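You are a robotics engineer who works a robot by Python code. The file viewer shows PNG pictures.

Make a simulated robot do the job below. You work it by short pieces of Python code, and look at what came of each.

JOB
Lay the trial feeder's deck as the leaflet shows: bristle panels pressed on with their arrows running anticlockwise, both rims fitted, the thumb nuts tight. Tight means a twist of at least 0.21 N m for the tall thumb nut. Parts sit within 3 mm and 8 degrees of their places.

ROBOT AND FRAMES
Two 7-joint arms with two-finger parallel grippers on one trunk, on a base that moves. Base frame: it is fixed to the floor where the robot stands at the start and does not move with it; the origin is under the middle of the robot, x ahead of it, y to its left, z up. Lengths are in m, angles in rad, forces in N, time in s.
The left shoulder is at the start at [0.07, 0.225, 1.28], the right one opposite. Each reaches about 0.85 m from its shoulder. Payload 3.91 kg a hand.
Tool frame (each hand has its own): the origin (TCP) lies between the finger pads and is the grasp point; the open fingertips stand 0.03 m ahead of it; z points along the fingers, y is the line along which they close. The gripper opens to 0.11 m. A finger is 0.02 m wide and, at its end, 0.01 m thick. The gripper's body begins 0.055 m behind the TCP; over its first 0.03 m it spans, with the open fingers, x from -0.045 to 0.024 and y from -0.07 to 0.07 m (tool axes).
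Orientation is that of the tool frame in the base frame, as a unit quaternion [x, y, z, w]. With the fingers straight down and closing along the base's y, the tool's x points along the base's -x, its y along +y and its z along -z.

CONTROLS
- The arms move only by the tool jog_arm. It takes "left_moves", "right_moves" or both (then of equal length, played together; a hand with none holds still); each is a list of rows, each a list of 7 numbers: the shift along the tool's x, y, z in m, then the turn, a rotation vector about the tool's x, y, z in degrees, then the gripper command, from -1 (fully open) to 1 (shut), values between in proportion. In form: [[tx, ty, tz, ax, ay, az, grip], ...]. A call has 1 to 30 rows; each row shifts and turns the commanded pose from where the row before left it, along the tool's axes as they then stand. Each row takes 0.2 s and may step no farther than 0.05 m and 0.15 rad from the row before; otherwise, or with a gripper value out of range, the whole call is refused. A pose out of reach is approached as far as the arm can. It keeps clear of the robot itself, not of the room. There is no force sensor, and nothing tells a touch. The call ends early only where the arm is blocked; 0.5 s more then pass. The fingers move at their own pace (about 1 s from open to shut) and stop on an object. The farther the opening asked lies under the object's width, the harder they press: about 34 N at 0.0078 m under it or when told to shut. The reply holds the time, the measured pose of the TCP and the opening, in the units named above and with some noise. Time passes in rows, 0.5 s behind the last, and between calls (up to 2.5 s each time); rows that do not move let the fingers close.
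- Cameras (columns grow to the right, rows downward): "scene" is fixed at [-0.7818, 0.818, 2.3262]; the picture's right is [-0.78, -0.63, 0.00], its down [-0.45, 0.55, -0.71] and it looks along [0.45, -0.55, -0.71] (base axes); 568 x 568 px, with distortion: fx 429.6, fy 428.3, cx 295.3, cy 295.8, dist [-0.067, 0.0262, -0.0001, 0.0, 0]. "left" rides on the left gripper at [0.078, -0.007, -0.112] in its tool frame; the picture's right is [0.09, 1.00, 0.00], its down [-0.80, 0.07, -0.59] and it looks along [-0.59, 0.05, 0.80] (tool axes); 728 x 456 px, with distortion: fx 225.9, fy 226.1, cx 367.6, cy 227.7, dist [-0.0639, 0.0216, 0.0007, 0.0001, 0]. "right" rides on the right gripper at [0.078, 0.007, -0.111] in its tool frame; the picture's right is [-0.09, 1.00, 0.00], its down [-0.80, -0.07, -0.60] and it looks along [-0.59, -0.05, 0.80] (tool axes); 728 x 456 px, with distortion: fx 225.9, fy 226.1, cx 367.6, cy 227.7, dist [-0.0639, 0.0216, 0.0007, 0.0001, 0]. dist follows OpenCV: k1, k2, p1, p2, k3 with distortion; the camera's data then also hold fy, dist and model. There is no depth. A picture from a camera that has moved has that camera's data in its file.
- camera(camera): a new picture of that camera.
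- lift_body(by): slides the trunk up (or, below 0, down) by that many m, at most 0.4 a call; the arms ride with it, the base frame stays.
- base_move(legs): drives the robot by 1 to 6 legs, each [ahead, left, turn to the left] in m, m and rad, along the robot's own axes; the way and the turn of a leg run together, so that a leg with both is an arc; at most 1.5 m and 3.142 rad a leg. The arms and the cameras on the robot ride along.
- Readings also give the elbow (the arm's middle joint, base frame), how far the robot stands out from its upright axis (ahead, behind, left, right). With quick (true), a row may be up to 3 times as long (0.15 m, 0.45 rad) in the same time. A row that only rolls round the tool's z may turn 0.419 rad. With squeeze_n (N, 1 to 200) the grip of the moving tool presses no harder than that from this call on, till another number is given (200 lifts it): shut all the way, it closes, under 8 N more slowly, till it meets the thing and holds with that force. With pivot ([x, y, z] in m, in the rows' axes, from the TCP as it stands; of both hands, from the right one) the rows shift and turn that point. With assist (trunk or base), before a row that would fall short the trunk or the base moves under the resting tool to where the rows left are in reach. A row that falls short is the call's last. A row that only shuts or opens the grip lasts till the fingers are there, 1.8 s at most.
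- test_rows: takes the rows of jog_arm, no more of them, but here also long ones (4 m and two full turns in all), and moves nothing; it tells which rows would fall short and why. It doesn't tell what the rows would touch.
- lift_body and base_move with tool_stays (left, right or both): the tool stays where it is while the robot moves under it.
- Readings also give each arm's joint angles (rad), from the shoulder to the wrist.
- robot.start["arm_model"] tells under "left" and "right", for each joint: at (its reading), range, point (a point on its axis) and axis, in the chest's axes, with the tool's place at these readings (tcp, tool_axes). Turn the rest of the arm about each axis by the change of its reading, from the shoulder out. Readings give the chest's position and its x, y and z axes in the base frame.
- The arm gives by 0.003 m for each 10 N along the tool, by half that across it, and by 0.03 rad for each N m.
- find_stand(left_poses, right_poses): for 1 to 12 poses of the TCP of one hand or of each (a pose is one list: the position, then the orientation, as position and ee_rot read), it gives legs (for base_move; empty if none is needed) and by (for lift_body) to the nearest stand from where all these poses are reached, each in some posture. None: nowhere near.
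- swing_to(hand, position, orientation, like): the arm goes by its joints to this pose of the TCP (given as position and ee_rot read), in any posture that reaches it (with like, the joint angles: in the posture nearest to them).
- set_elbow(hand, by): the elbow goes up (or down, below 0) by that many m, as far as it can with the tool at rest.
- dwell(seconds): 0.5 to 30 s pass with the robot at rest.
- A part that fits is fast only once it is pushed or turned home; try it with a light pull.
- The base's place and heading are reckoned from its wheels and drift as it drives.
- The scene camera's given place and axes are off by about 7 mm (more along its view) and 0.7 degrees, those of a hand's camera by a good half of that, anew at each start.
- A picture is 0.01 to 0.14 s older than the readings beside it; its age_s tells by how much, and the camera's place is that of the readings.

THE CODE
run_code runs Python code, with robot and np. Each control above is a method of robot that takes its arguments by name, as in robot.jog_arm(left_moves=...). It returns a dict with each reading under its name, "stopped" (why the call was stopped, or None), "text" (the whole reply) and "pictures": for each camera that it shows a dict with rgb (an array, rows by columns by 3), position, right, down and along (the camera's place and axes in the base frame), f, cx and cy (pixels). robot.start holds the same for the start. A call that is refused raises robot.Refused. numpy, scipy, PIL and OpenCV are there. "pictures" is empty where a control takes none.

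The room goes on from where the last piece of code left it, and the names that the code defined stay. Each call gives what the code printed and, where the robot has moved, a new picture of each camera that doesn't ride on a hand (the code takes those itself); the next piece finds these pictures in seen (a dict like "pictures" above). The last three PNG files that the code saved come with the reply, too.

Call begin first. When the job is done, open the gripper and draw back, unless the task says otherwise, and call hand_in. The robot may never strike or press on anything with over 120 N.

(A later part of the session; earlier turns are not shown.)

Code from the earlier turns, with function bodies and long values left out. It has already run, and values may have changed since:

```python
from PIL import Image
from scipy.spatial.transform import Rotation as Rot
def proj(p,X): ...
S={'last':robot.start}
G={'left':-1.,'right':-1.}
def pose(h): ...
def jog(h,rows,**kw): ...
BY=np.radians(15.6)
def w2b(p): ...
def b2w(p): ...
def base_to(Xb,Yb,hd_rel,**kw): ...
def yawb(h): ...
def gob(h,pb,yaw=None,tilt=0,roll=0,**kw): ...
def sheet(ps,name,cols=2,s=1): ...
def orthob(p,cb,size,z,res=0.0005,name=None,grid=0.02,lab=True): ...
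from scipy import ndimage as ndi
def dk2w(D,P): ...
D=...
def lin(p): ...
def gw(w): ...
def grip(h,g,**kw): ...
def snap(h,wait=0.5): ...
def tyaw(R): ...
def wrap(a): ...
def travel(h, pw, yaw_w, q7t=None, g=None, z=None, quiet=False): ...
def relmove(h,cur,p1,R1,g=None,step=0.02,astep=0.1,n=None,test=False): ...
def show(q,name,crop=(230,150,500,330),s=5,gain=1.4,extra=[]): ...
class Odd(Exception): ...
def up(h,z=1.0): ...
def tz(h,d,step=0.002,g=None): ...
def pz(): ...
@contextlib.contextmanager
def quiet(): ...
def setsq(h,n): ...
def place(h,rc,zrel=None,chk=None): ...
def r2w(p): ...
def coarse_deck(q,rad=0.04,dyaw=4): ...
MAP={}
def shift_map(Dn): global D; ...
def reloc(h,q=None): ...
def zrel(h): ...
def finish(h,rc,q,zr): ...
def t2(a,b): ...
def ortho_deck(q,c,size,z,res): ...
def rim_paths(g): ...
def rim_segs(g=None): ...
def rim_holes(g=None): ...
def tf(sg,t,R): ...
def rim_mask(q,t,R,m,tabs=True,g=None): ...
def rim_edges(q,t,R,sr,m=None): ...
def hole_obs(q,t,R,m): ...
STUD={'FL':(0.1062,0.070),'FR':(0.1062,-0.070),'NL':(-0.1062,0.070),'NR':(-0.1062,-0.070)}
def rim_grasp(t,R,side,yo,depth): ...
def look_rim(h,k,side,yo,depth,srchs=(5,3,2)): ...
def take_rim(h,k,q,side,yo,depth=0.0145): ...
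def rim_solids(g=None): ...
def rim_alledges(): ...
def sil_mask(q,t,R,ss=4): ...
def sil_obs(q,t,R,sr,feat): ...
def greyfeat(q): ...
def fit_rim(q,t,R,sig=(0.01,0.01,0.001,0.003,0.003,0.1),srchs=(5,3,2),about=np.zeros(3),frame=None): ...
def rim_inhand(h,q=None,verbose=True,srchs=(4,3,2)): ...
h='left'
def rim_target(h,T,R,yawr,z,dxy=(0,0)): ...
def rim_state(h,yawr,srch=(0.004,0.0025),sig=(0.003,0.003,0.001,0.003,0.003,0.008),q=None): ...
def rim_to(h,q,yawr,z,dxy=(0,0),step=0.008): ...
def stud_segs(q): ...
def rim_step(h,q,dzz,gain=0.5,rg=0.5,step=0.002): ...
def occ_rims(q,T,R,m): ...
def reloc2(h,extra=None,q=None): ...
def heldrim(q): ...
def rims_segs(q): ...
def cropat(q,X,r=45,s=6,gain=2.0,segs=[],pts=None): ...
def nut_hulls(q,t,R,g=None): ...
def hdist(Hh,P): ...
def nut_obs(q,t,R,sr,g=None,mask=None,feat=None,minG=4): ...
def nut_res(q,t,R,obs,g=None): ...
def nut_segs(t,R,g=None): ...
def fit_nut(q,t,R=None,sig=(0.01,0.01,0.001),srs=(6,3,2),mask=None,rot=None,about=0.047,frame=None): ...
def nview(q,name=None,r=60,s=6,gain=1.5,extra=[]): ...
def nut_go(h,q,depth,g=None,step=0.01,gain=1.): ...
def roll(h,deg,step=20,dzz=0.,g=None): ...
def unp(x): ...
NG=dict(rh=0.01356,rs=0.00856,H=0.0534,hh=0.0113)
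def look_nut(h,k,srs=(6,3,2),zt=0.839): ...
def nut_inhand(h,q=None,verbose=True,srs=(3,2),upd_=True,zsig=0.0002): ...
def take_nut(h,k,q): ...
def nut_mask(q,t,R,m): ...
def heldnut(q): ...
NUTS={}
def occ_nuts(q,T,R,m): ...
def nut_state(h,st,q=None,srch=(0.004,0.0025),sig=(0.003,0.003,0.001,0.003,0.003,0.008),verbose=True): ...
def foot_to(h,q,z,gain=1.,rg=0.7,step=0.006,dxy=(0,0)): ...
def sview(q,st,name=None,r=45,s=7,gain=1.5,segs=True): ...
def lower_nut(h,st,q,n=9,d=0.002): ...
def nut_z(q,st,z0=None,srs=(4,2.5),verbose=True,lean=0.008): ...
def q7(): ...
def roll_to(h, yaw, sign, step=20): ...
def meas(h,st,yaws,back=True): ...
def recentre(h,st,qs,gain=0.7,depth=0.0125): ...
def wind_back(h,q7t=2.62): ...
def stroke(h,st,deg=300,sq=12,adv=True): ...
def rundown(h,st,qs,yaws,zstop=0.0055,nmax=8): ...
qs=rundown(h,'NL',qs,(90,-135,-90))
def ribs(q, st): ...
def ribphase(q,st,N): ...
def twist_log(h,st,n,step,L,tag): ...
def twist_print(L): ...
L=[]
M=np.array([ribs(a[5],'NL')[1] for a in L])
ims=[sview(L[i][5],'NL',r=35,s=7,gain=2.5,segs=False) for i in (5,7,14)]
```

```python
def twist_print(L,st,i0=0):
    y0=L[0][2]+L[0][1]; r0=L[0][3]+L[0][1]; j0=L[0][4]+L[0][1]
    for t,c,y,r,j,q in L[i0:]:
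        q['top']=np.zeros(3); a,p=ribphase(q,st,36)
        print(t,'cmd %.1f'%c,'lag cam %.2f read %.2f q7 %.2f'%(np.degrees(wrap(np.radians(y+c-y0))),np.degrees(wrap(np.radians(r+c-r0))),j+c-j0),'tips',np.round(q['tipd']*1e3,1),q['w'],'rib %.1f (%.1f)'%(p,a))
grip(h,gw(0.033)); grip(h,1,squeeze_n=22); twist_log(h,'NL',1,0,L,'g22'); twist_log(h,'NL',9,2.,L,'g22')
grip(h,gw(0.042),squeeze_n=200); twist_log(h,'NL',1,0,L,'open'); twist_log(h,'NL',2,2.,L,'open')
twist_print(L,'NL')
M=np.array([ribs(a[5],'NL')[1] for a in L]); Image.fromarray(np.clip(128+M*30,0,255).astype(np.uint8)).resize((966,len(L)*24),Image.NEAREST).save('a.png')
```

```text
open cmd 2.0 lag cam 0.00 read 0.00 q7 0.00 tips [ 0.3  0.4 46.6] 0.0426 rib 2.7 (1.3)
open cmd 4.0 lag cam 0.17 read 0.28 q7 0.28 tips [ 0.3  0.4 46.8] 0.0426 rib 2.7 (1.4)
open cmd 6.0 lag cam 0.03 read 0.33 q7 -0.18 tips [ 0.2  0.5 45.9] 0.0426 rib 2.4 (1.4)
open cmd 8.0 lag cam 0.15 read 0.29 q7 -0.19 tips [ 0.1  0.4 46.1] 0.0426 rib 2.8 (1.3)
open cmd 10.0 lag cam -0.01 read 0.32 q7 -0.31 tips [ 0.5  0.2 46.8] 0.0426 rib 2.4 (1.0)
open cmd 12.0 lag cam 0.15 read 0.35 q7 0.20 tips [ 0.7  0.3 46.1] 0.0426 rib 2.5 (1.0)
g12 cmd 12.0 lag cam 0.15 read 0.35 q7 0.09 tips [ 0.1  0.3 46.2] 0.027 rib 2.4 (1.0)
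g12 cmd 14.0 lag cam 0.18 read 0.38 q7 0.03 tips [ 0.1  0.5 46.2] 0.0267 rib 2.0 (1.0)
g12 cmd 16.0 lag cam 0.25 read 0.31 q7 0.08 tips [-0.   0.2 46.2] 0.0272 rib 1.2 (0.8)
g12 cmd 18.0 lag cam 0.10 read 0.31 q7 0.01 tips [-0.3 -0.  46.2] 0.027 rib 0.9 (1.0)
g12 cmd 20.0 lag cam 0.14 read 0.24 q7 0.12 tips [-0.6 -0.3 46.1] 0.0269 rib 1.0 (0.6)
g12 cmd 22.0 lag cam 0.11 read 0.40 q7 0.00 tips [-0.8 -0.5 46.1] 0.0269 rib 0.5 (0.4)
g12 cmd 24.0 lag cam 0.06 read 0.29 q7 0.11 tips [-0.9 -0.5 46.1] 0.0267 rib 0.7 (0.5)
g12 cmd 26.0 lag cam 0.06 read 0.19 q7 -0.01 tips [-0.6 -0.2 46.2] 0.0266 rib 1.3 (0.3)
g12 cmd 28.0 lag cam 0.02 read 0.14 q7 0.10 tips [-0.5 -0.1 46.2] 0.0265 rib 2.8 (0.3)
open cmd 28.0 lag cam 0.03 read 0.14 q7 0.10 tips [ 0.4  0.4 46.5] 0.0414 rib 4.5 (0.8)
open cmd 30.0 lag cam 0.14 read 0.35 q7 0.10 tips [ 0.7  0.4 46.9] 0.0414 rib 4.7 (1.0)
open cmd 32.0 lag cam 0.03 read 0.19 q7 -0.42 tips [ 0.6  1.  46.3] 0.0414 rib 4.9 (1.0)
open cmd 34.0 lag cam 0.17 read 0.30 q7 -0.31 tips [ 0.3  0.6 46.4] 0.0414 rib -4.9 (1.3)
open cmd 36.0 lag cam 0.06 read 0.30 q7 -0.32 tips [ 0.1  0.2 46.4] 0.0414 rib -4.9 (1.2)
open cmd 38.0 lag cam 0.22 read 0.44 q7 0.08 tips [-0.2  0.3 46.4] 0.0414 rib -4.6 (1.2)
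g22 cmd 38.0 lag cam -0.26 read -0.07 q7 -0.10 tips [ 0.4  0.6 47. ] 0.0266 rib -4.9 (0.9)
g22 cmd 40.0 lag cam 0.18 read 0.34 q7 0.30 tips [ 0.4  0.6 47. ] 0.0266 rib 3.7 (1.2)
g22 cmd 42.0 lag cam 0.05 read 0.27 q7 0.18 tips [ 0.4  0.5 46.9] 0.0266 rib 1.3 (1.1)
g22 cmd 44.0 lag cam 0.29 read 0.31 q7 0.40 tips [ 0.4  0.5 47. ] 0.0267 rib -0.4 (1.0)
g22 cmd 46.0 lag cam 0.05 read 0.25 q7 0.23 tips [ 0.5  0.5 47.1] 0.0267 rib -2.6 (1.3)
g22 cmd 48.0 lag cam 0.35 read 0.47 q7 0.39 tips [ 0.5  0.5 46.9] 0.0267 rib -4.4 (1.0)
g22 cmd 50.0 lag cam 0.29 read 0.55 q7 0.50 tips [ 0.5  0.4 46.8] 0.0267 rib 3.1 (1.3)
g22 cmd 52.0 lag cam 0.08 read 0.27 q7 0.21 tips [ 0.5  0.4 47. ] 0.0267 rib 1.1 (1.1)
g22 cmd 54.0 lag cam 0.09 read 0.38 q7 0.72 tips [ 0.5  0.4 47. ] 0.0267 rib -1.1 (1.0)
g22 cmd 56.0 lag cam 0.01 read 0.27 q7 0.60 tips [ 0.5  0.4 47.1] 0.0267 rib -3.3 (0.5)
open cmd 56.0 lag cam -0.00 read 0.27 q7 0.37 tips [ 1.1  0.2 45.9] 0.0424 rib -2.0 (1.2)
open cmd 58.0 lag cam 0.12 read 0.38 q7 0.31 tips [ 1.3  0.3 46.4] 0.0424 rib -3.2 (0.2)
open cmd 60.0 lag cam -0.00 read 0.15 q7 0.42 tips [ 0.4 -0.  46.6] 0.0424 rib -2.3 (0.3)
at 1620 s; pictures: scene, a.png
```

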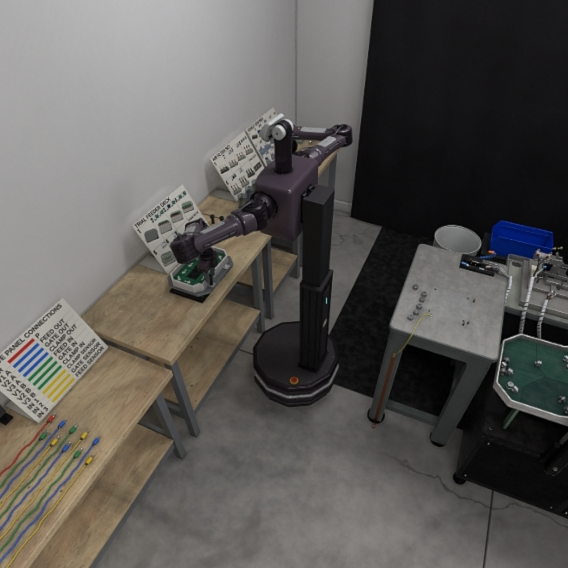

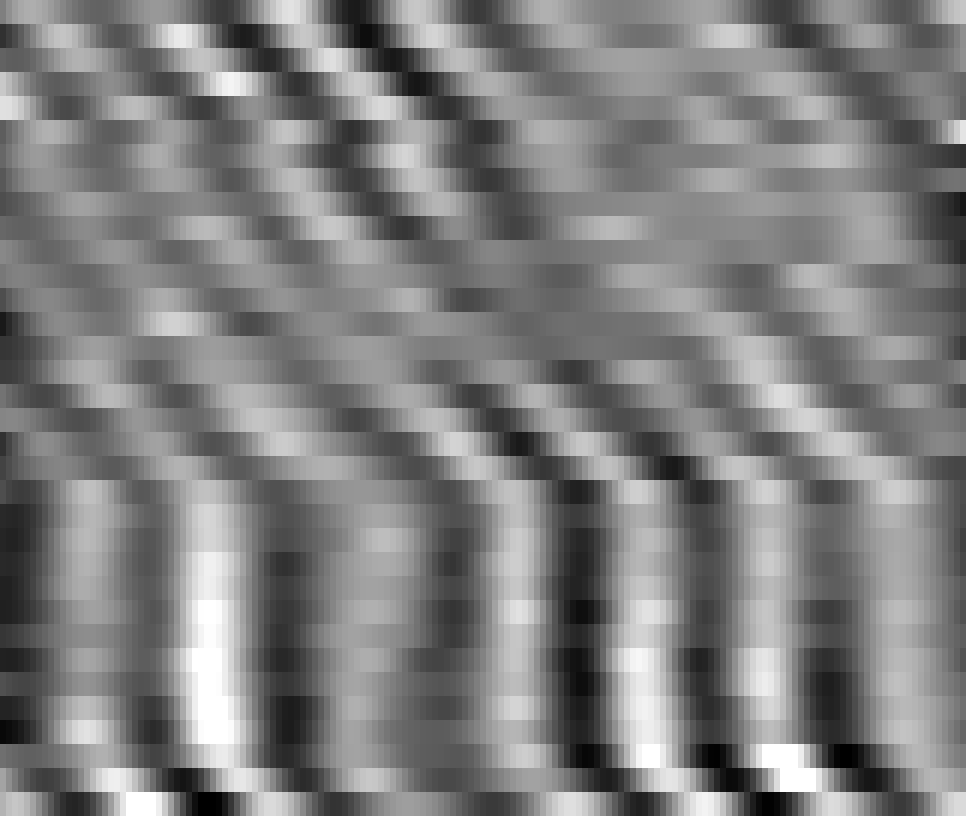

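```python
def strip_img(L,st,name,i0=0):
    M=np.array([ribs(a[5],st)[1] for a in L[i0:]]); Image.fromarray(np.clip(128+M*25,0,255).astype(np.uint8)).resize((966,len(M)*20),Image.NEAREST).save(name)
i0=len(L)
grip(h,gw(0.033)); grip(h,1,squeeze_n=22); twist_log(h,'NL',1,0,L,'g22')
for i in range(20):
    twist_log(h,'NL',1,3.,L,'g22')
    lag=np.degrees(wrap(np.radians(L[-1][3]+L[-1][1]-L[0][3]-L[0][1])))
    if lag>1.2: break
twist_print(L,'NL',i0); strip_img(L,'NL','a.png',i0)
```

```text
g22 cmd 60.0 lag cam 0.06 read 0.15 q7 0.42 tips [ 0.8  0.4 46.7] 0.0267 rib -2.6 (0.9)
g22 cmd 63.0 lag cam 0.06 read 0.25 q7 0.50 tips [ 0.6  0.4 46.8] 0.0268 rib 3.2 (0.3)
g22 cmd 66.0 lag cam 0.22 read 0.46 q7 0.69 tips [ 0.5  0.4 46.6] 0.0268 rib 0.4 (0.2)
g22 cmd 69.0 lag cam 0.09 read 0.35 q7 0.71 tips [ 0.4  0.4 46.6] 0.0265 rib -0.9 (0.6)
g22 cmd 72.0 lag cam 0.16 read 0.35 q7 0.50 tips [ 0.5  0.4 46.7] 0.0265 rib -4.1 (0.6)
g22 cmd 75.0 lag cam 0.12 read 0.36 q7 0.41 tips [ 0.8  0.3 46.5] 0.0267 rib -4.6 (0.8)
g22 cmd 78.0 lag cam 0.37 read 0.61 q7 0.60 tips [ 0.9  0.3 46.5] 0.0267 rib 2.7 (0.8)
g22 cmd 81.0 lag cam 0.13 read 0.40 q7 0.22 tips [ 0.6  0.3 46.5] 0.0267 rib 1.9 (1.1)
g22 cmd 84.0 lag cam 0.32 read 0.54 q7 0.58 tips [ 0.5  0.3 46.5] 0.0266 rib 1.3 (1.0)
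g22 cmd 87.0 lag cam 0.48 read 0.67 q7 0.89 tips [ 0.2  0.5 46.6] 0.0265 rib 0.6 (0.7)
g22 cmd 90.0 lag cam 0.35 read 0.57 q7 0.91 tips [ 0.7  0.3 46.6] 0.0264 rib 0.7 (1.4)
g22 cmd 93.0 lag cam 0.35 read 0.58 q7 0.87 tips [ 0.2  0.5 46.7] 0.0263 rib 0.3 (1.6)
g22 cmd 96.0 lag cam 0.55 read 0.70 q7 0.89 tips [ 0.3  0.5 46.6] 0.0262 rib 0.2 (1.6)
g22 cmd 99.0 lag cam 0.28 read 0.46 q7 0.40 tips [ 0.7  0.3 46.6] 0.0263 rib -1.0 (1.6)
g22 cmd 102.0 lag cam 0.25 read 0.44 q7 0.59 tips [ 0.7  0.2 46.5] 0.0263 rib -3.7 (2.1)
g22 cmd 105.0 lag cam 0.09 read 0.29 q7 0.50 tips [ 0.6  0.2 46.5] 0.0263 rib 3.3 (1.2)
g22 cmd 108.0 lag cam 0.17 read 0.37 q7 0.40 tips [ 0.5  0.3 46.6] 0.0263 rib 1.3 (1.3)
g22 cmd 111.0 lag cam 0.30 read 0.43 q7 0.71 tips [ 0.4  0.2 45.9] 0.0263 rib -1.6 (0.5)
g22 cmd 114.0 lag cam 0.69 read 0.93 q7 1.08 tips [ 0.4 -0.  45.3] 0.0264 rib -4.9 (0.7)
g22 cmd 117.0 lag cam 0.71 read 0.95 q7 1.21 tips [ 0.4 -0.3 44.8] 0.0266 rib 4.5 (0.3)
g22 cmd 120.0 lag cam 0.65 read 0.80 q7 1.17 tips [ 0.3 -0.5 44.4] 0.0267 rib -4.9 (0.4)
at 1646 s; pictures: scene, a.png
```

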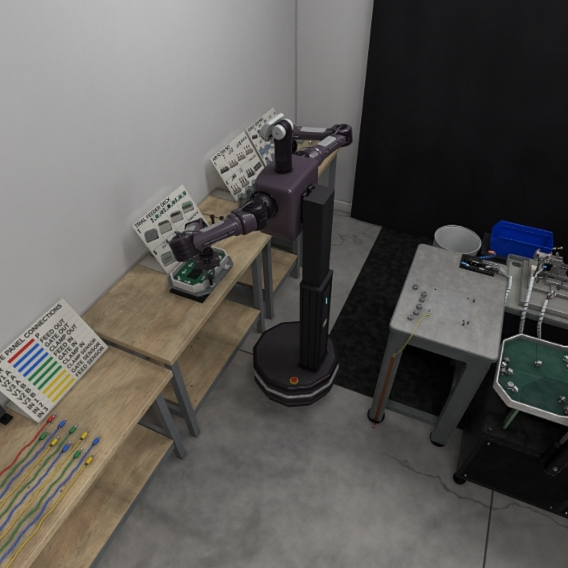

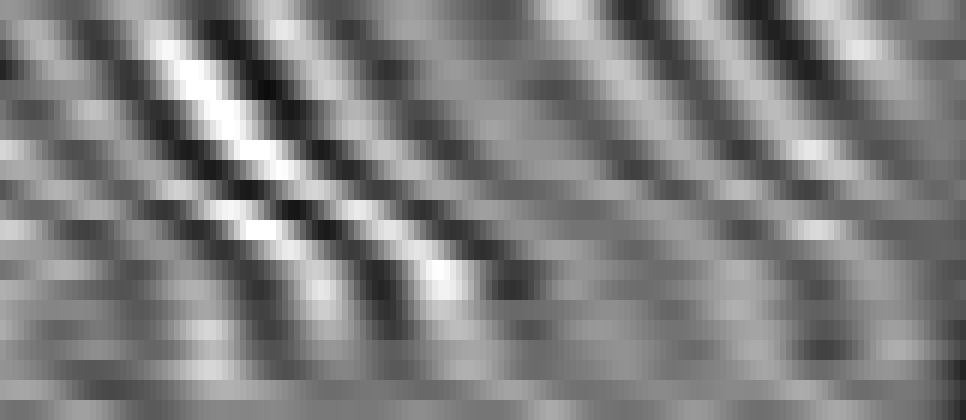

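```python
i0=len(L)
grip(h,gw(0.042),squeeze_n=200); twist_log(h,'NL',1,0,L,'open'); twist_log(h,'NL',4,3.,L,'open')
twist_print(L,'NL',i0); print(yawb(h),q7())
q=L[-1][5]; show(q,'a.png',crop=(150,130,728,456),s=2,gain=1.3,extra=stud_segs(q))
roll_to(h,90,1); qs=meas(h,'NL',(90,-135,-90))
```

```text
open cmd 120.0 lag cam -0.19 read 0.07 q7 0.49 tips [ 0.4 -0.2 46.1] 0.0415 rib 2.1 (0.2)
open cmd 123.0 lag cam 0.07 read 0.17 q7 0.51 tips [ 0.7 -0.2 46. ] 0.0415 rib 0.8 (0.3)
open cmd 126.0 lag cam -0.03 read 0.24 q7 0.30 tips [ 0.2 -0.4 45.8] 0.0415 rib 1.5 (0.2)
open cmd 129.0 lag cam -0.05 read 0.11 q7 0.89 tips [ 0.7 -0.6 46.8] 0.0415 rib 1.2 (0.6)
open cmd 132.0 lag cam 0.09 read 0.34 q7 0.68 tips [ 0.4  0.2 46.6] 0.0415 rib 1.3 (0.5)
114.60159895046216 -1.695
 tips [ 0.07 -0.4  46.27] tool lean [ 0.07 -0.03] yaw 89.66 (14, 172, 0.14) [0.0051 0.0046] q7 -2.108 w 0.0415
  nut foot z 5.95 top [ 0.48 -0.02 59.35] 44 0.09
 tips [ 0.2   0.3  46.59] tool lean [-0.    0.22] yaw -134.95 (9, 275, 0.15) [0.0051 0.0047] q7 0.241 w 0.0415
  nut foot z 5.79 top [ 0.19  0.21 59.19] 43 0.16
 tips [-0.6  -0.46 46.93] tool lean [-0.1   0.09] yaw -89.70 (34, 137, 0.18) [0.0051 0.0046] q7 1.019 w 0.0415
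  nut foot z 5.88 top [-0.28  0.17 59.28] 40 0.17
at 1658 s; pictures: scene, a.png
```

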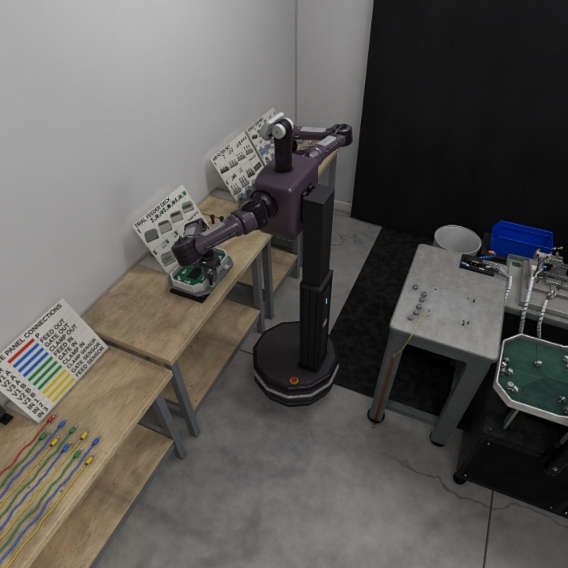

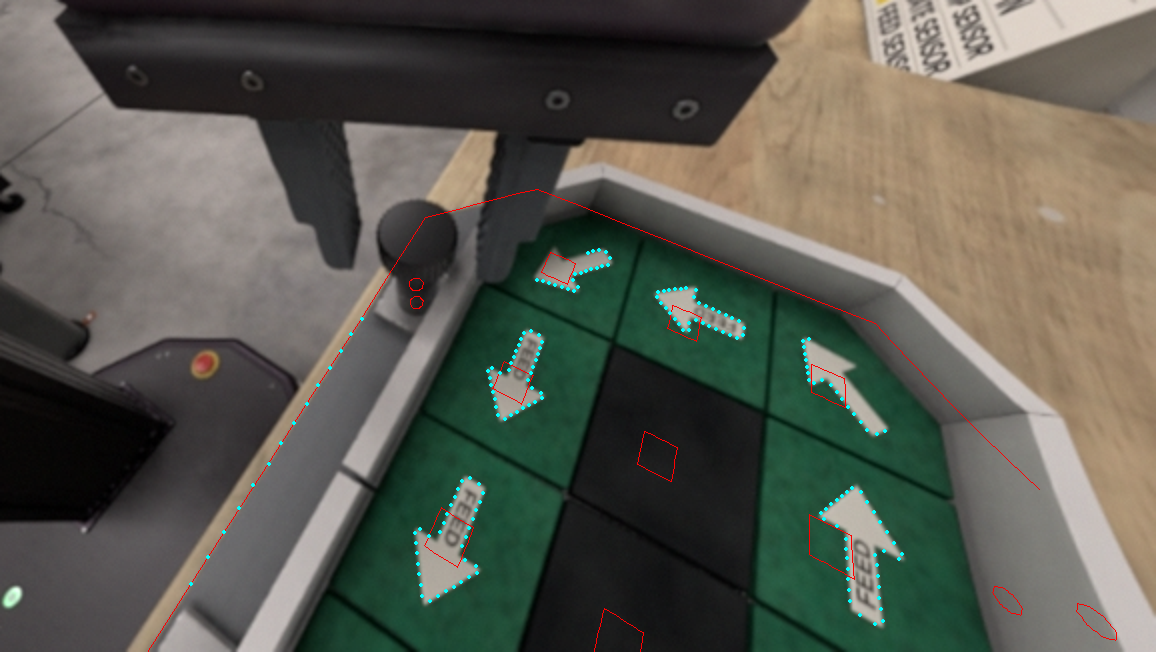

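```python
def lagof(L,i=-1,ref=None):
    f=lambda a:np.degrees(wrap(np.radians(a[3]+a[1]-L[0][3]-L[0][1])))
    return f(L[i])-np.mean([f(a) for a in L if a[0]=='open'])
def tighten(h,st,sq=200,nmax=24,stop=1.0,step=3.,name='a.png',n0=3):
    S['cmd']=0; L=[]; twist_log(h,st,n0,step,L,'open')
    grip(h,gw(0.033)); grip(h,1,squeeze_n=10); setsq(h,sq); hi=0
    for i in range(nmax):
        twist_log(h,st,1,step,L,'grip'); lg=lagof(L); hi+=lg>0.6
        if lg>stop or hi>=6 or q7()<-2.7: break
    grip(h,gw(0.042),squeeze_n=200); twist_log(h,st,1,0,L,'open'); twist_log(h,st,2,step,L,'open')
    twist_print(L,st); strip_img(L,st,name); print('peak lag %.2f deg'%max(lagof(L,i) for i in range(len(L)))); return L
recentre(h,'NL',qs); roll(h,5)
LOGS={'NL':[L]}; L=tighten(h,'NL'); LOGS['NL'].append(L)
```

```text
open cmd 3.0 lag cam 0.00 read 0.00 q7 0.00 tips [-0.4 -0.1 46.9] 0.0415 rib 4.9 (1.0)
open cmd 6.0 lag cam -0.07 read -0.17 q7 -0.38 tips [-0.2  0.3 46.8] 0.0415 rib 3.8 (1.1)
open cmd 9.0 lag cam -0.11 read -0.17 q7 -0.42 tips [-0.5  0.3 47. ] 0.0415 rib 4.4 (1.5)
grip cmd 12.0 lag cam 0.96 read 0.80 q7 0.69 tips [ 0.1  0.5 47. ] 0.0258 rib 4.1 (1.0)
grip cmd 15.0 lag cam 0.92 read 0.89 q7 0.71 tips [ 0.   0.3 47. ] 0.0261 rib 4.3 (1.2)
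grip cmd 18.0 lag cam 0.70 read 0.89 q7 1.08 tips [ 0.2  0.8 47. ] 0.0263 rib 4.4 (1.3)
grip cmd 21.0 lag cam 0.61 read 0.55 q7 1.21 tips [ 0.1  0.6 47. ] 0.0265 rib 4.5 (1.1)
grip cmd 24.0 lag cam 0.57 read 0.47 q7 1.12 tips [ 0.   0.4 46.9] 0.0268 rib 4.9 (1.1)
grip cmd 27.0 lag cam 0.50 read 0.45 q7 1.48 tips [ 0.2  0.6 46.9] 0.0265 rib 4.7 (1.3)
grip cmd 30.0 lag cam 0.40 read 0.35 q7 1.39 tips [ 0.3  0.6 46.8] 0.0264 rib 4.2 (1.2)
grip cmd 33.0 lag cam 0.32 read 0.24 q7 1.07 tips [ 0.1  0.4 46.7] 0.026 rib 4.4 (0.9)
grip cmd 36.0 lag cam 0.29 read 0.41 q7 1.37 tips [ 0.3  0.6 46.8] 0.0257 rib -5.0 (1.0)
grip cmd 39.0 lag cam 0.42 read 0.42 q7 1.22 tips [ 0.2  0.5 46.7] 0.0257 rib -4.8 (0.7)
grip cmd 42.0 lag cam 0.90 read 0.94 q7 1.99 tips [ 0.4  0.7 46.6] 0.0257 rib -4.6 (0.8)
open cmd 42.0 lag cam -0.34 read -0.49 q7 0.61 tips [ 0.8 -0.1 46.2] 0.0419 rib -4.8 (0.6)
open cmd 45.0 lag cam -0.02 read -0.01 q7 0.92 tips [ 0.2 -0.4 46.1] 0.0419 rib -1.8 (0.2)
open cmd 48.0 lag cam -0.08 read -0.08 q7 1.40 tips [-0.1 -0.4 46. ] 0.0419 rib -0.2 (0.5)
peak lag 1.10 deg
at 1682 s; pictures: scene, a.png
```

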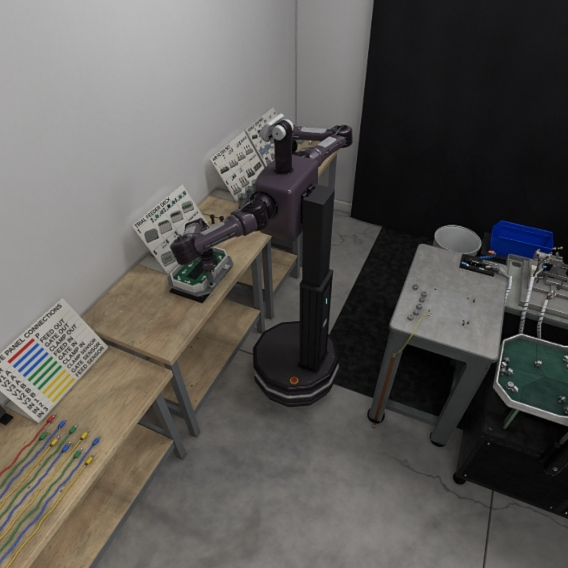

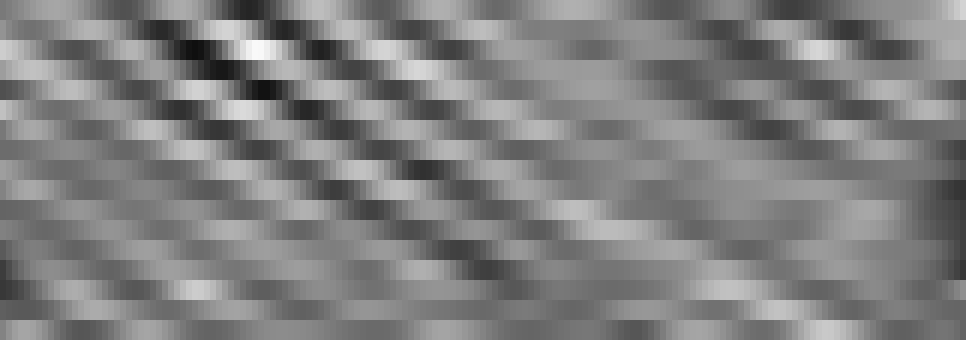

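```python
tz(h,-0.03,step=0.01); gob(h,[0.54,-0.24,1.045],180)
base_to(0.10,-0.70,0)
gob(h,[0.58,-0.34,1.03],180); q=reloc(h)
n=w2b(MAP['N2'][:3]); print(n)
travel(h,b2w([n[0]-0.01,n[1]+0.02,1.03]),BY-np.pi/2,g=gw(0.05))
q=snap(h); orthob(q,(0.68,-0.68),0.3,0.8924,res=0.0004,name='a.png'); sheet([q],'b.png',cols=1,s=2)
```

```text
left at [ 0.5411 -0.24    1.0443] yaw 179.6 err [ 1.1  0.  -0.7] q [ 1.65  0.85 -1.9   1.92 -1.29 -0.06 -0.52] w 0.0419 t 1684.2
base [ 0.105  -0.7086] -0.1874353109808539 None
left at [ 0.5812 -0.3365  1.027 ] yaw -179.7 err [ 1.2  3.5 -3. ] q [ 1.63  1.11 -1.95  1.62 -1.24  0.01 -1.07] w 0.0419 t 1688.7
(0, 33, 261, 0.18, array([0.4, 0. , 0.2]), array([-0.16, -0.14,  0.08]))
deck [ 0.5473 -0.2679  0.8969] 1.48 shift [ 0.4 -1.1  0. ] 0.08
[ 0.6355 -0.6502  0.8885]
left at [ 0.6239 -0.6328  1.0293] yaw -90.3 err [-1.6 -2.6 -0.7] q [ 1.59  0.34 -1.9   1.43 -1.26  0.05  1.09] t 1692.2
at 1693 s; pictures: scene, a.png, b.png
```

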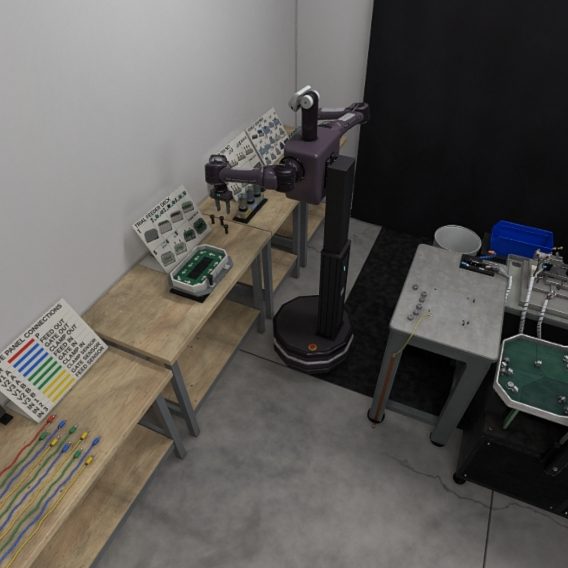

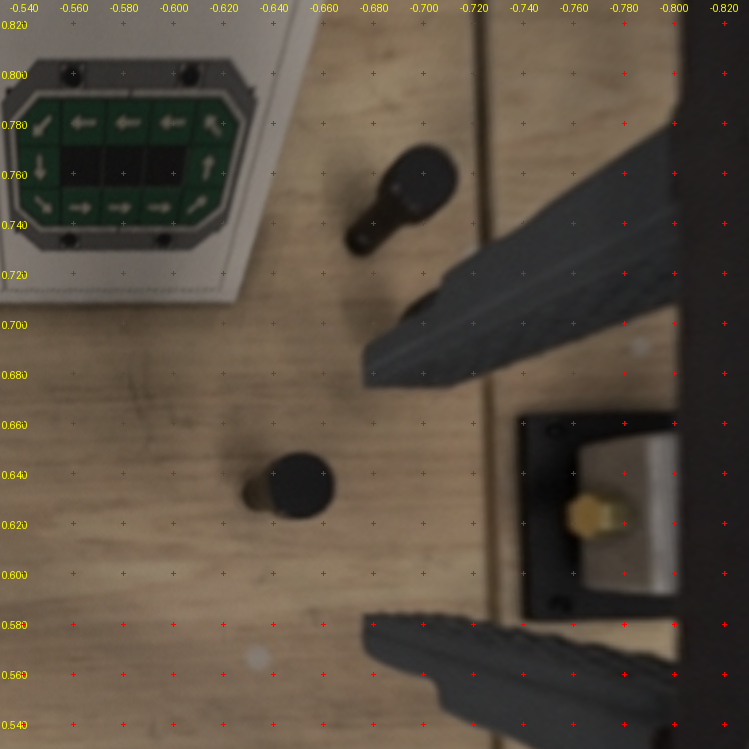

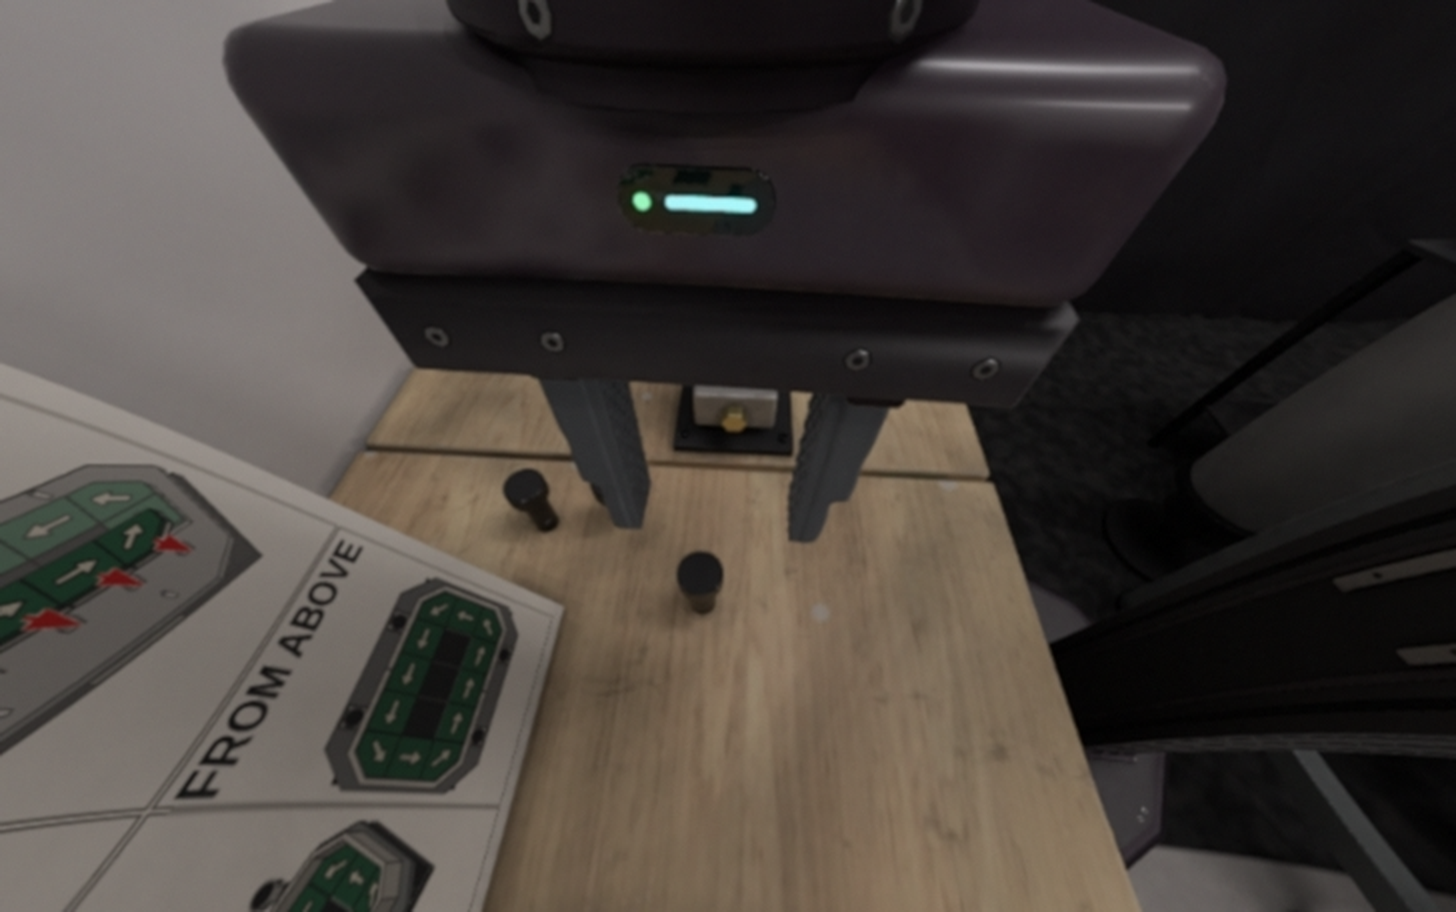

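```python
def pick_nut(h,k):
    q=look_nut(h,k); nut_go(h,q,-0.02,g=gw(0.05),step=0.02)
    q=look_nut(h,k); nut_go(h,q,0.012,step=0.008)
    for i in range(4):
        q=look_nut(h,k)
        if np.abs(q['nt'][:2]).max()<0.0006 and abs(q['nt'][2]-0.018)<0.0012: break
        if i==3:
            if np.abs(q['nt'][:2]).max()<0.001: break
            raise Odd('not centred')
        relmove(h,q['tool'],q['tool'][0]+q['tool'][1].apply(0.6*(q['nt']-[0,0,0.018])),q['tool'][1])
    return take_nut(h,k,q)
q=pick_nut(h,'N2')
```

```text
N2 [ 0.6357 -0.6511  0.839 ] (30, 10, 0.1) head top in tool [-18.66  12.16 137.66] tool tilt [-0.03  0.26]
N2 [ 0.6353 -0.6531  0.8378] (44, 16, 0.06) head top in tool [-1.69  1.16 51.07] tool tilt [0.01 0.18]
N2 [ 0.6359 -0.6524  0.8391] (53, 22, 0.08) head top in tool [ 0.07 -0.07 19.16] tool tilt [-0.02  0.23]
0.0338
soft 0.0273
0.0273
firm 0.0266
in hand N2 top [-0.88 -0.05 19.15] foot [-0.56  0.22 72.55] (11, 20, 0.05) 0.0266
in hand N2 top [-0.89  0.11 19.14] foot [-0.6   0.25 72.54] (11, 20, 0.06) 0.0266
at 1703 s; pictures: scene, a.png
```

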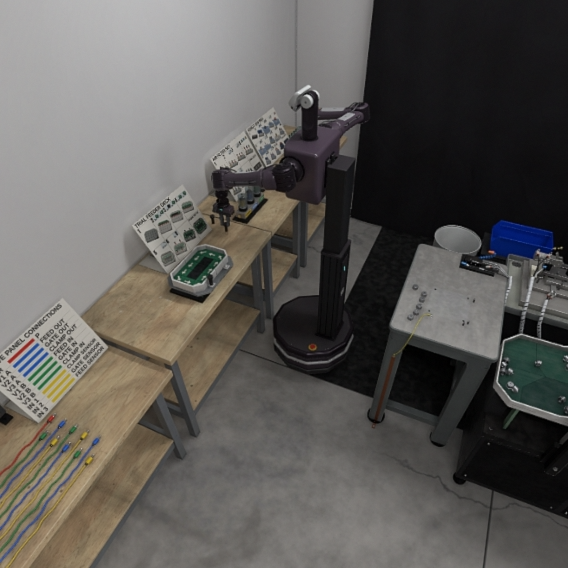

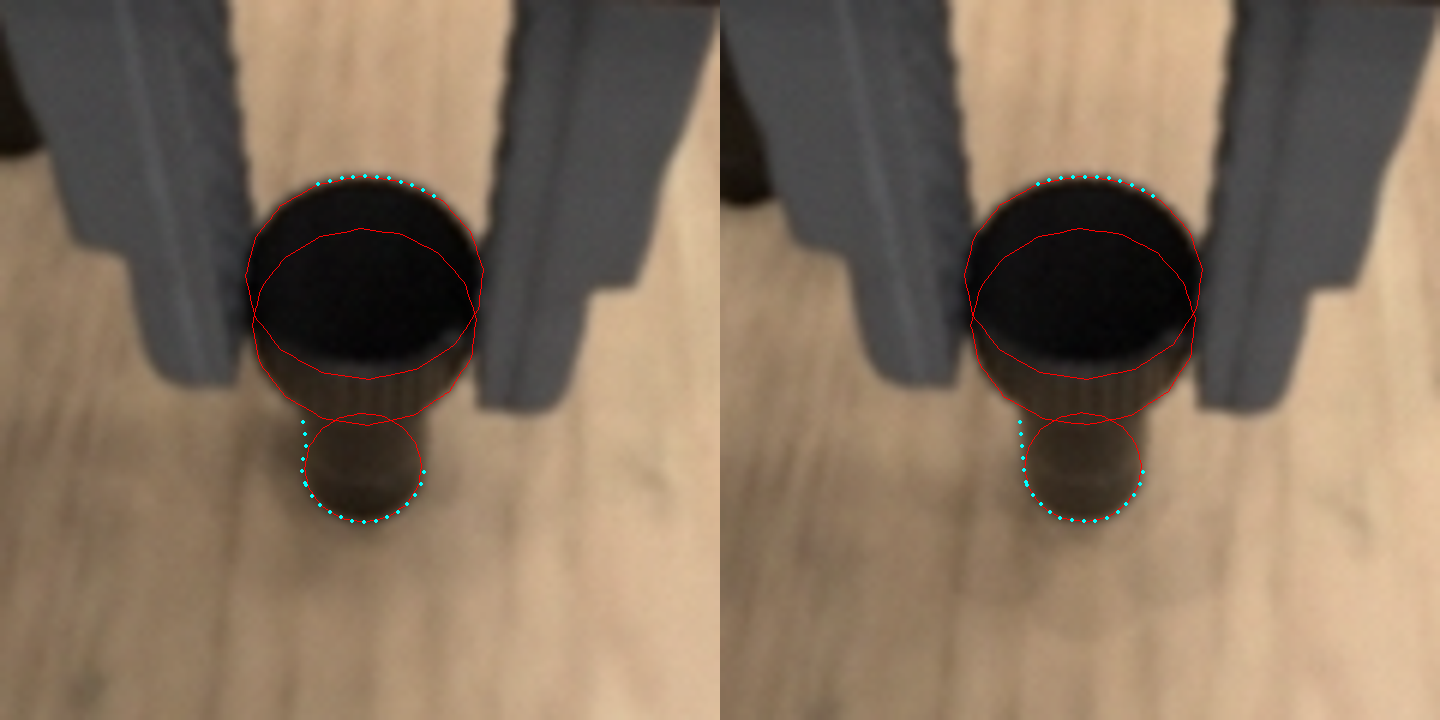

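```python
up(h,1.045); travel(h,b2w([0.55,-0.46,1.045]),BY+np.radians(-135))
base_to(0.105,-0.585,0)
travel(h,b2w([0.55,-0.30,1.045]),BY+np.radians(-170)); q=reloc2(h,heldnut)
STUD['T']=(-0.1085,-0.02)
pw=dk2w(D,[*STUD['T'],0]); travel(h,[pw[0],pw[1],1.03],D[3]-np.radians(135))
q=nut_state(h,'T'); foot_to(h,q,0.045); q=nut_state(h,'T'); foot_to(h,q,0.02,gain=0.7,rg=0.4); q=nut_state(h,'T'); foot_to(h,q,0.006,gain=0.6,rg=0.4,step=0.003); q=nut_state(h,'T')
q,lag=lower_nut(h,'T',q,n=6,d=0.0015)
NUTS['T']=0.001; nut_z(q,'T'); nview(q,'a.png'); del NUTS['T']
```

```text
left at [ 0.5497 -0.4619  1.0452] yaw -135.1 err [-0.3 -1.9  0.2] q [ 1.85  0.9  -2.18  1.9  -1.15  0.04  0.18] t 1706.6
base [ 0.1011 -0.5897] 0.09904358658455796 None
left at [ 0.5505 -0.302   1.0451] yaw -169.8 err [ 0.5 -2.   0.1] q [ 1.89  0.96 -2.22  1.88 -1.16  0.05 -0.52] t 1710.4
(0, 13, 291, 0.14, array([0.4, 0.2, 0.8]), array([-0.1 , -0.11,  0.04]))
deck [ 0.5477 -0.2677  0.8969] 1.52 shift [0.4 0.1 0. ] 0.04
left at [ 0.4397 -0.2924  1.0286] yaw -133.5 err [-0.1 -1.8 -1.4] q [ 1.84  1.28 -2.21  2.23 -1.22 -0.17  0.14] t 1712.5
foot [-0.53 -0.84 59.82] lean [-0.07  0.15] tips [ -0.09  -0.04 102.36] tool lean [0.25 0.26] yaw -135.21 (14, 230, 0.13) [0.0047 0.0049] q7 0.134 w 0.0266
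foot [ 0.75  0.6  46.31] lean [-0.29 -0.49] tips [ 1.03  0.91 88.85] tool lean [ 0.03 -0.38] yaw -135.23 (13, 231, 0.12) [0.0049 0.0048] q7 0.127 w 0.0266
foot [ 0.1   0.32 20.23] lean [-0.29  0.05] tips [ 0.38  1.03 62.77] tool lean [0.03 0.16] yaw -135.20 (13, 217, 0.17) [0.005  0.0048] q7 0.079 w 0.0266
foot [ 0.6  -0.34  6.75] lean [-0.31  0.  ] tips [ 0.86  0.35 49.29] tool lean [0.01 0.12] yaw -135.21 (8, 213, 0.19) [0.005  0.0048] q7 0.065 w 0.0266
foot [-0.16  0.02  5.01] lean [-0.32  0.01] tips [ 0.1   0.71 47.54] tool lean [0.01 0.12] yaw -135.21 (6, 210, 0.2) [0.005  0.0048] q7 0.061 w 0.0266
   cmd 5.2 lag -0.2
foot [ 0.05 -0.08  4.02] lean [-0.32  0.02] tips [ 0.31  0.62 46.56] tool lean [0.   0.13] yaw -135.20 (6, 212, 0.19) [0.005  0.0048] q7 0.061 w 0.0266
   cmd 3.7 lag 0.3
foot [ 0.25 -0.35  2.44] lean [-0.3   0.02] tips [ 0.51  0.35 44.98] tool lean [0.02 0.14] yaw -135.20 (6, 209, 0.2) [0.005  0.0048] q7 0.059 w 0.0266
   cmd 2.2 lag 0.2
foot [-0.02 -0.32  0.15] lean [-0.35  0.04] tips [ 0.21  0.39 42.68] tool lean [-0.02  0.15] yaw -135.20 (4, 210, 0.2) [0.005  0.0048] q7 0.058 w 0.0266
   cmd 0.7 lag -0.6
foot [-0.34 -0.49 -0.41] lean [-0.32 -0.12] tips [-0.09  0.1  42.13] tool lean [ 0.01 -0.01] yaw -135.23 (4, 206, 0.21) [0.0048 0.0047] q7 0.061 w 0.0266
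   cmd -0.8 lag 0.3
foot [-0.31 -0.56 -0.39] lean [-0.22  0.02] tips [ 0.02  0.13 42.15] tool lean [0.1  0.13] yaw -135.27 (5, 208, 0.2) [0.0045 0.0043] q7 0.056 w 0.0266
   cmd -2.3 lag 1.9
  nut foot z 1.17 top [ 0.   -0.01 54.57] 11 0.07
at 1725 s; pictures: scene, a.png
```

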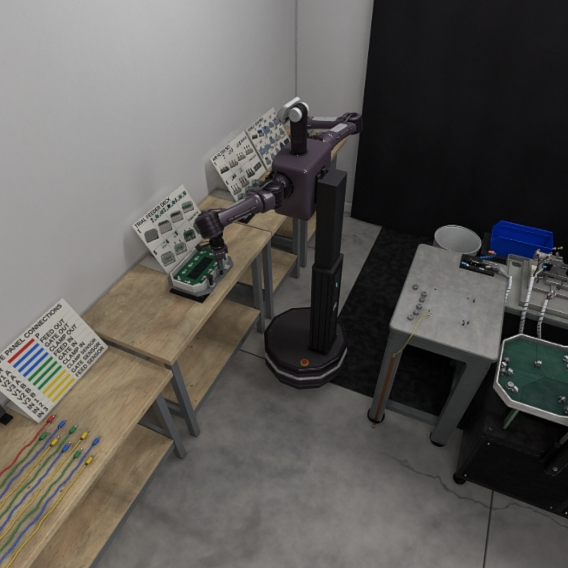

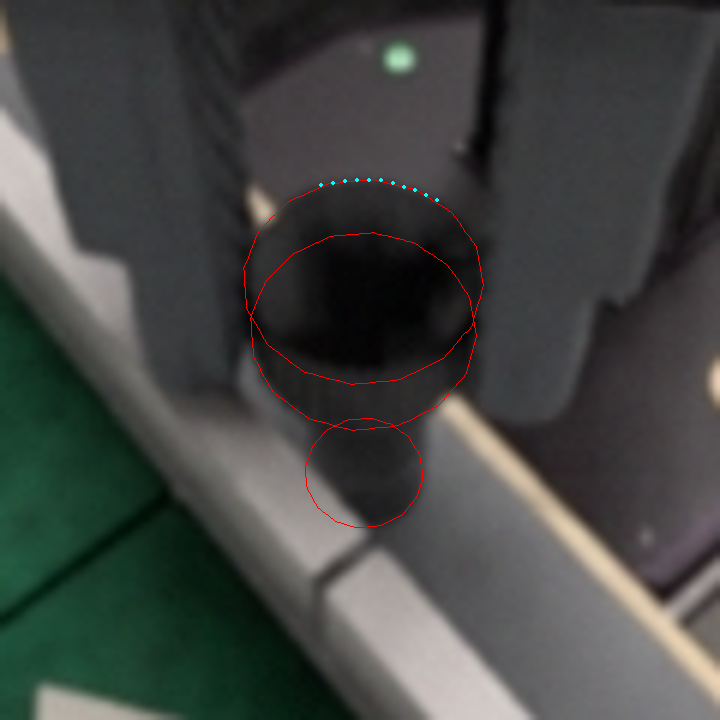

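```python
tz(h,-0.002); tz(h,-0.014,step=0.004)
STUD['T']=(-0.1085,-0.070+0.0150)
q=nut_state(h,'T'); foot_to(h,q,0.012,rg=0.4); q=nut_state(h,'T'); foot_to(h,q,0.009,gain=0.6,rg=0.3,step=0.002); q=nut_state(h,'T')
q,lag=lower_nut(h,'T',q,n=6,d=0.0015)
TAB_TIPS=q['tipd'][2]; NUTS['T']=0.005; nut_z(q,'T'); nview(q,'a.png'); del NUTS['T']; qtab=q
```

```text
foot [-0.02 35.21 13.13] lean [-0.3 -0. ] tips [ 0.25 35.89 55.66] tool lean [0.03 0.11] yaw -135.20 (11, 215, 0.18) [0.005  0.0048] q7 0.070 w 0.0266
foot [ 0.37 -0.61 11.03] lean [-0.43  0.08] tips [ 0.54  0.13 53.57] tool lean [-0.11  0.19] yaw -135.20 (11, 185, 0.18) [0.0052 0.0047] q7 0.202 w 0.0266
foot [0.74 0.   9.59] lean [-0.41  0.12] tips [ 0.92  0.77 52.12] tool lean [-0.09  0.23] yaw -135.20 (12, 186, 0.17) [0.0051 0.0047] q7 0.197 w 0.0266
foot [ 0.78 -0.09  7.3 ] lean [-0.5   0.16] tips [ 0.89  0.72 49.83] tool lean [-0.18  0.28] yaw -135.21 (10, 184, 0.2) [0.0051 0.0047] q7 0.195 w 0.0266
   cmd 8.1 lag -0.8
foot [ 0.38 -0.59  7.28] lean [-0.36 -0.05] tips [ 0.6   0.05 49.82] tool lean [-0.04  0.06] yaw -135.18 (8, 188, 0.17) [0.0051 0.0047] q7 0.197 w 0.0266
   cmd 6.6 lag 0.7
foot [-0.31 -0.72  5.46] lean [-0.39 -0.07] tips [-0.11 -0.09 48.  ] tool lean [-0.07  0.05] yaw -135.17 (3, 184, 0.18) [0.005  0.0047] q7 0.197 w 0.0266
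   cmd 5.1 lag 0.4
foot [-0.29 -0.77  5.55] lean [-0.22 -0.13] tips [ 0.03 -0.18 48.09] tool lean [ 0.1  -0.02] yaw -135.20 (7, 187, 0.17) [0.0047 0.0045] q7 0.197 w 0.0266
   cmd 3.6 lag 2.0
foot [-0.23 -0.79  5.52] lean [-0.25  0.  ] tips [ 0.08 -0.1  48.06] tool lean [0.07 0.11] yaw -135.27 (7, 185, 0.17) [0.0045 0.0041] q7 0.190 w 0.0266
   cmd 2.1 lag 3.4
  nut foot z 6.95 top [ 0.04 -0.09 60.35] 12 0.05
at 1736 s; pictures: scene, a.png
```

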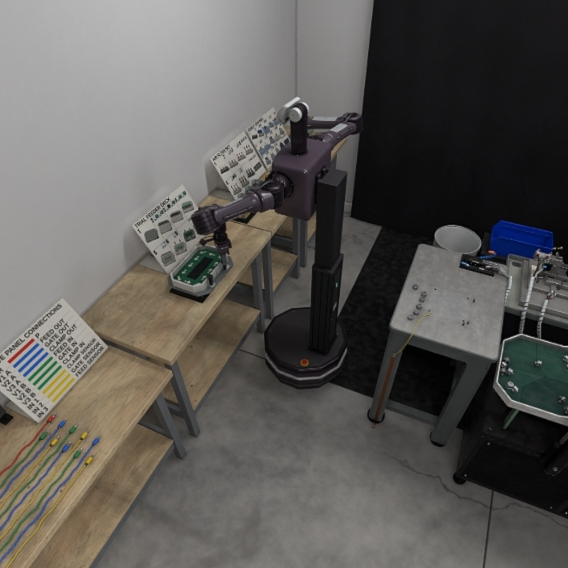

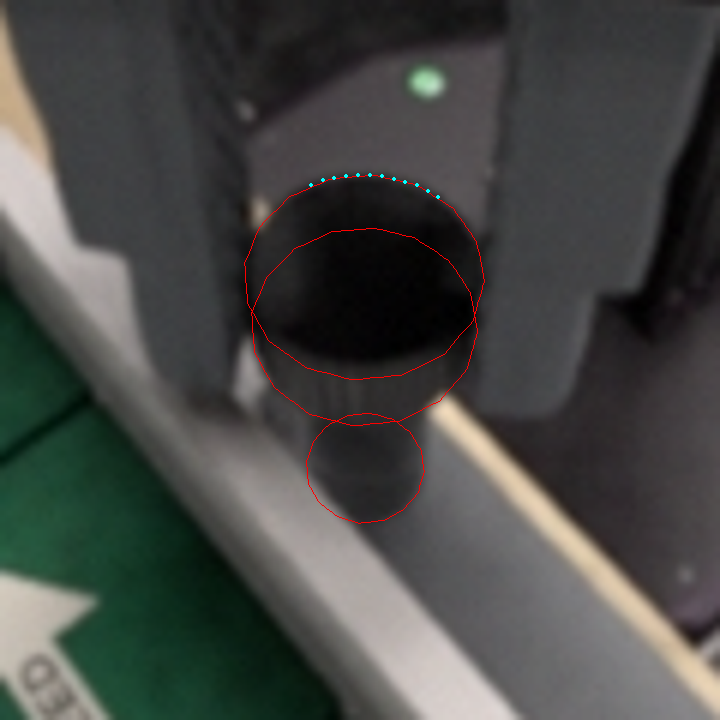

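```python
del STUD['T']
tz(h,-0.003); tz(h,-0.019,step=0.005)
def put_on(h,st):
    q=nut_state(h,st)
    if q['foot'][2]>0.045: foot_to(h,q,0.04); q=nut_state(h,st)
    foot_to(h,q,0.026,gain=0.9,rg=0.5); q=nut_state(h,st)
    for i in range(4):
        foot_to(h,q,0.0215,gain=0.6,rg=0.3,step=0.002); q=nut_state(h,st)
        if np.linalg.norm(q['foot'][:2])<0.0006: break
    q,lag=lower_nut(h,st,q); return q,lag
q,lag=put_on(h,'NR'); sview(q,'NR','a.png',segs=False)
```

```text
foot [-2.62 14.66 24.27] lean [-0.42 -0.49] tips [-2.45 14.97 66.81] tool lean [-0.1  -0.38] yaw -135.27 (13, 199, 0.17) [0.0051 0.0047] q7 0.229 w 0.0266
foot [ 0.83  1.98 25.38] lean [-0.34 -0.48] tips [ 1.07  2.31 67.93] tool lean [-0.01 -0.37] yaw -135.34 (13, 185, 0.17) [0.0052 0.0046] q7 0.274 w 0.0266
foot [-1.27  1.15 21.91] lean [-0.09  0.02] tips [-0.84  1.84 64.44] tool lean [0.24 0.13] yaw -135.33 (14, 181, 0.17) [0.0052 0.0046] q7 0.262 w 0.0266
foot [-0.13 -0.09 21.47] lean [-0.09  0.03] tips [ 0.3   0.61 64.  ] tool lean [0.23 0.15] yaw -135.33 (13, 181, 0.17) [0.0052 0.0047] q7 0.265 w 0.0266
foot [-0.32 -0.76 20.1 ] lean [-0.03  0.08] tips [ 0.15 -0.02 62.63] tool lean [0.29 0.2 ] yaw -135.35 (13, 179, 0.18) [0.0052 0.0046] q7 0.265 w 0.0266
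   cmd 19.5 lag 0.6
foot [-0.26 -0.93 17.48] lean [-0.25  0.14] tips [ 0.05 -0.14 60.02] tool lean [0.07 0.26] yaw -135.35 (13, 177, 0.17) [0.0052 0.0046] q7 0.262 w 0.0266
   cmd 17.5 lag 0.0
foot [ 0.34 -1.91 10.57] lean [-1.64  1.69] tips [-0.39  0.03 53.07] tool lean [-1.32  1.81] yaw -135.20 (14, 171, 0.44) [0.0052 0.0047] q7 0.262 w 0.0266
   cmd 15.5 lag -4.9
foot [-0.39 -0.49 13.85] lean [-0.09  0.03] tips [ 0.03  0.21 56.38] tool lean [0.23 0.15] yaw -135.35 (9, 177, 0.17) [0.0052 0.0047] q7 0.255 w 0.0266
   cmd 13.5 lag 0.4
foot [-0.16 -0.7  12.01] lean [-0.18 -0.18] tips [ 0.2  -0.15 54.55] tool lean [ 0.14 -0.06] yaw -135.32 (8, 177, 0.18) [0.0052 0.0049] q7 0.258 w 0.0266
   cmd 11.5 lag 0.5
foot [-0.08  0.23  9.9 ] lean [ 0.02 -0.02] tips [ 0.43  0.9  52.44] tool lean [0.35 0.1 ] yaw -135.35 (4, 176, 0.18) [0.0051 0.0049] q7 0.248 w 0.0266
   cmd 9.5 lag 0.4
foot [-0.07  0.24  9.92] lean [-0.   -0.05] tips [ 0.42  0.88 52.46] tool lean [0.32 0.06] yaw -135.35 (7, 176, 0.19) [0.0048 0.0049] q7 0.250 w 0.0266
   cmd 7.5 lag 2.5
at 1751 s; pictures: scene, a.png
```

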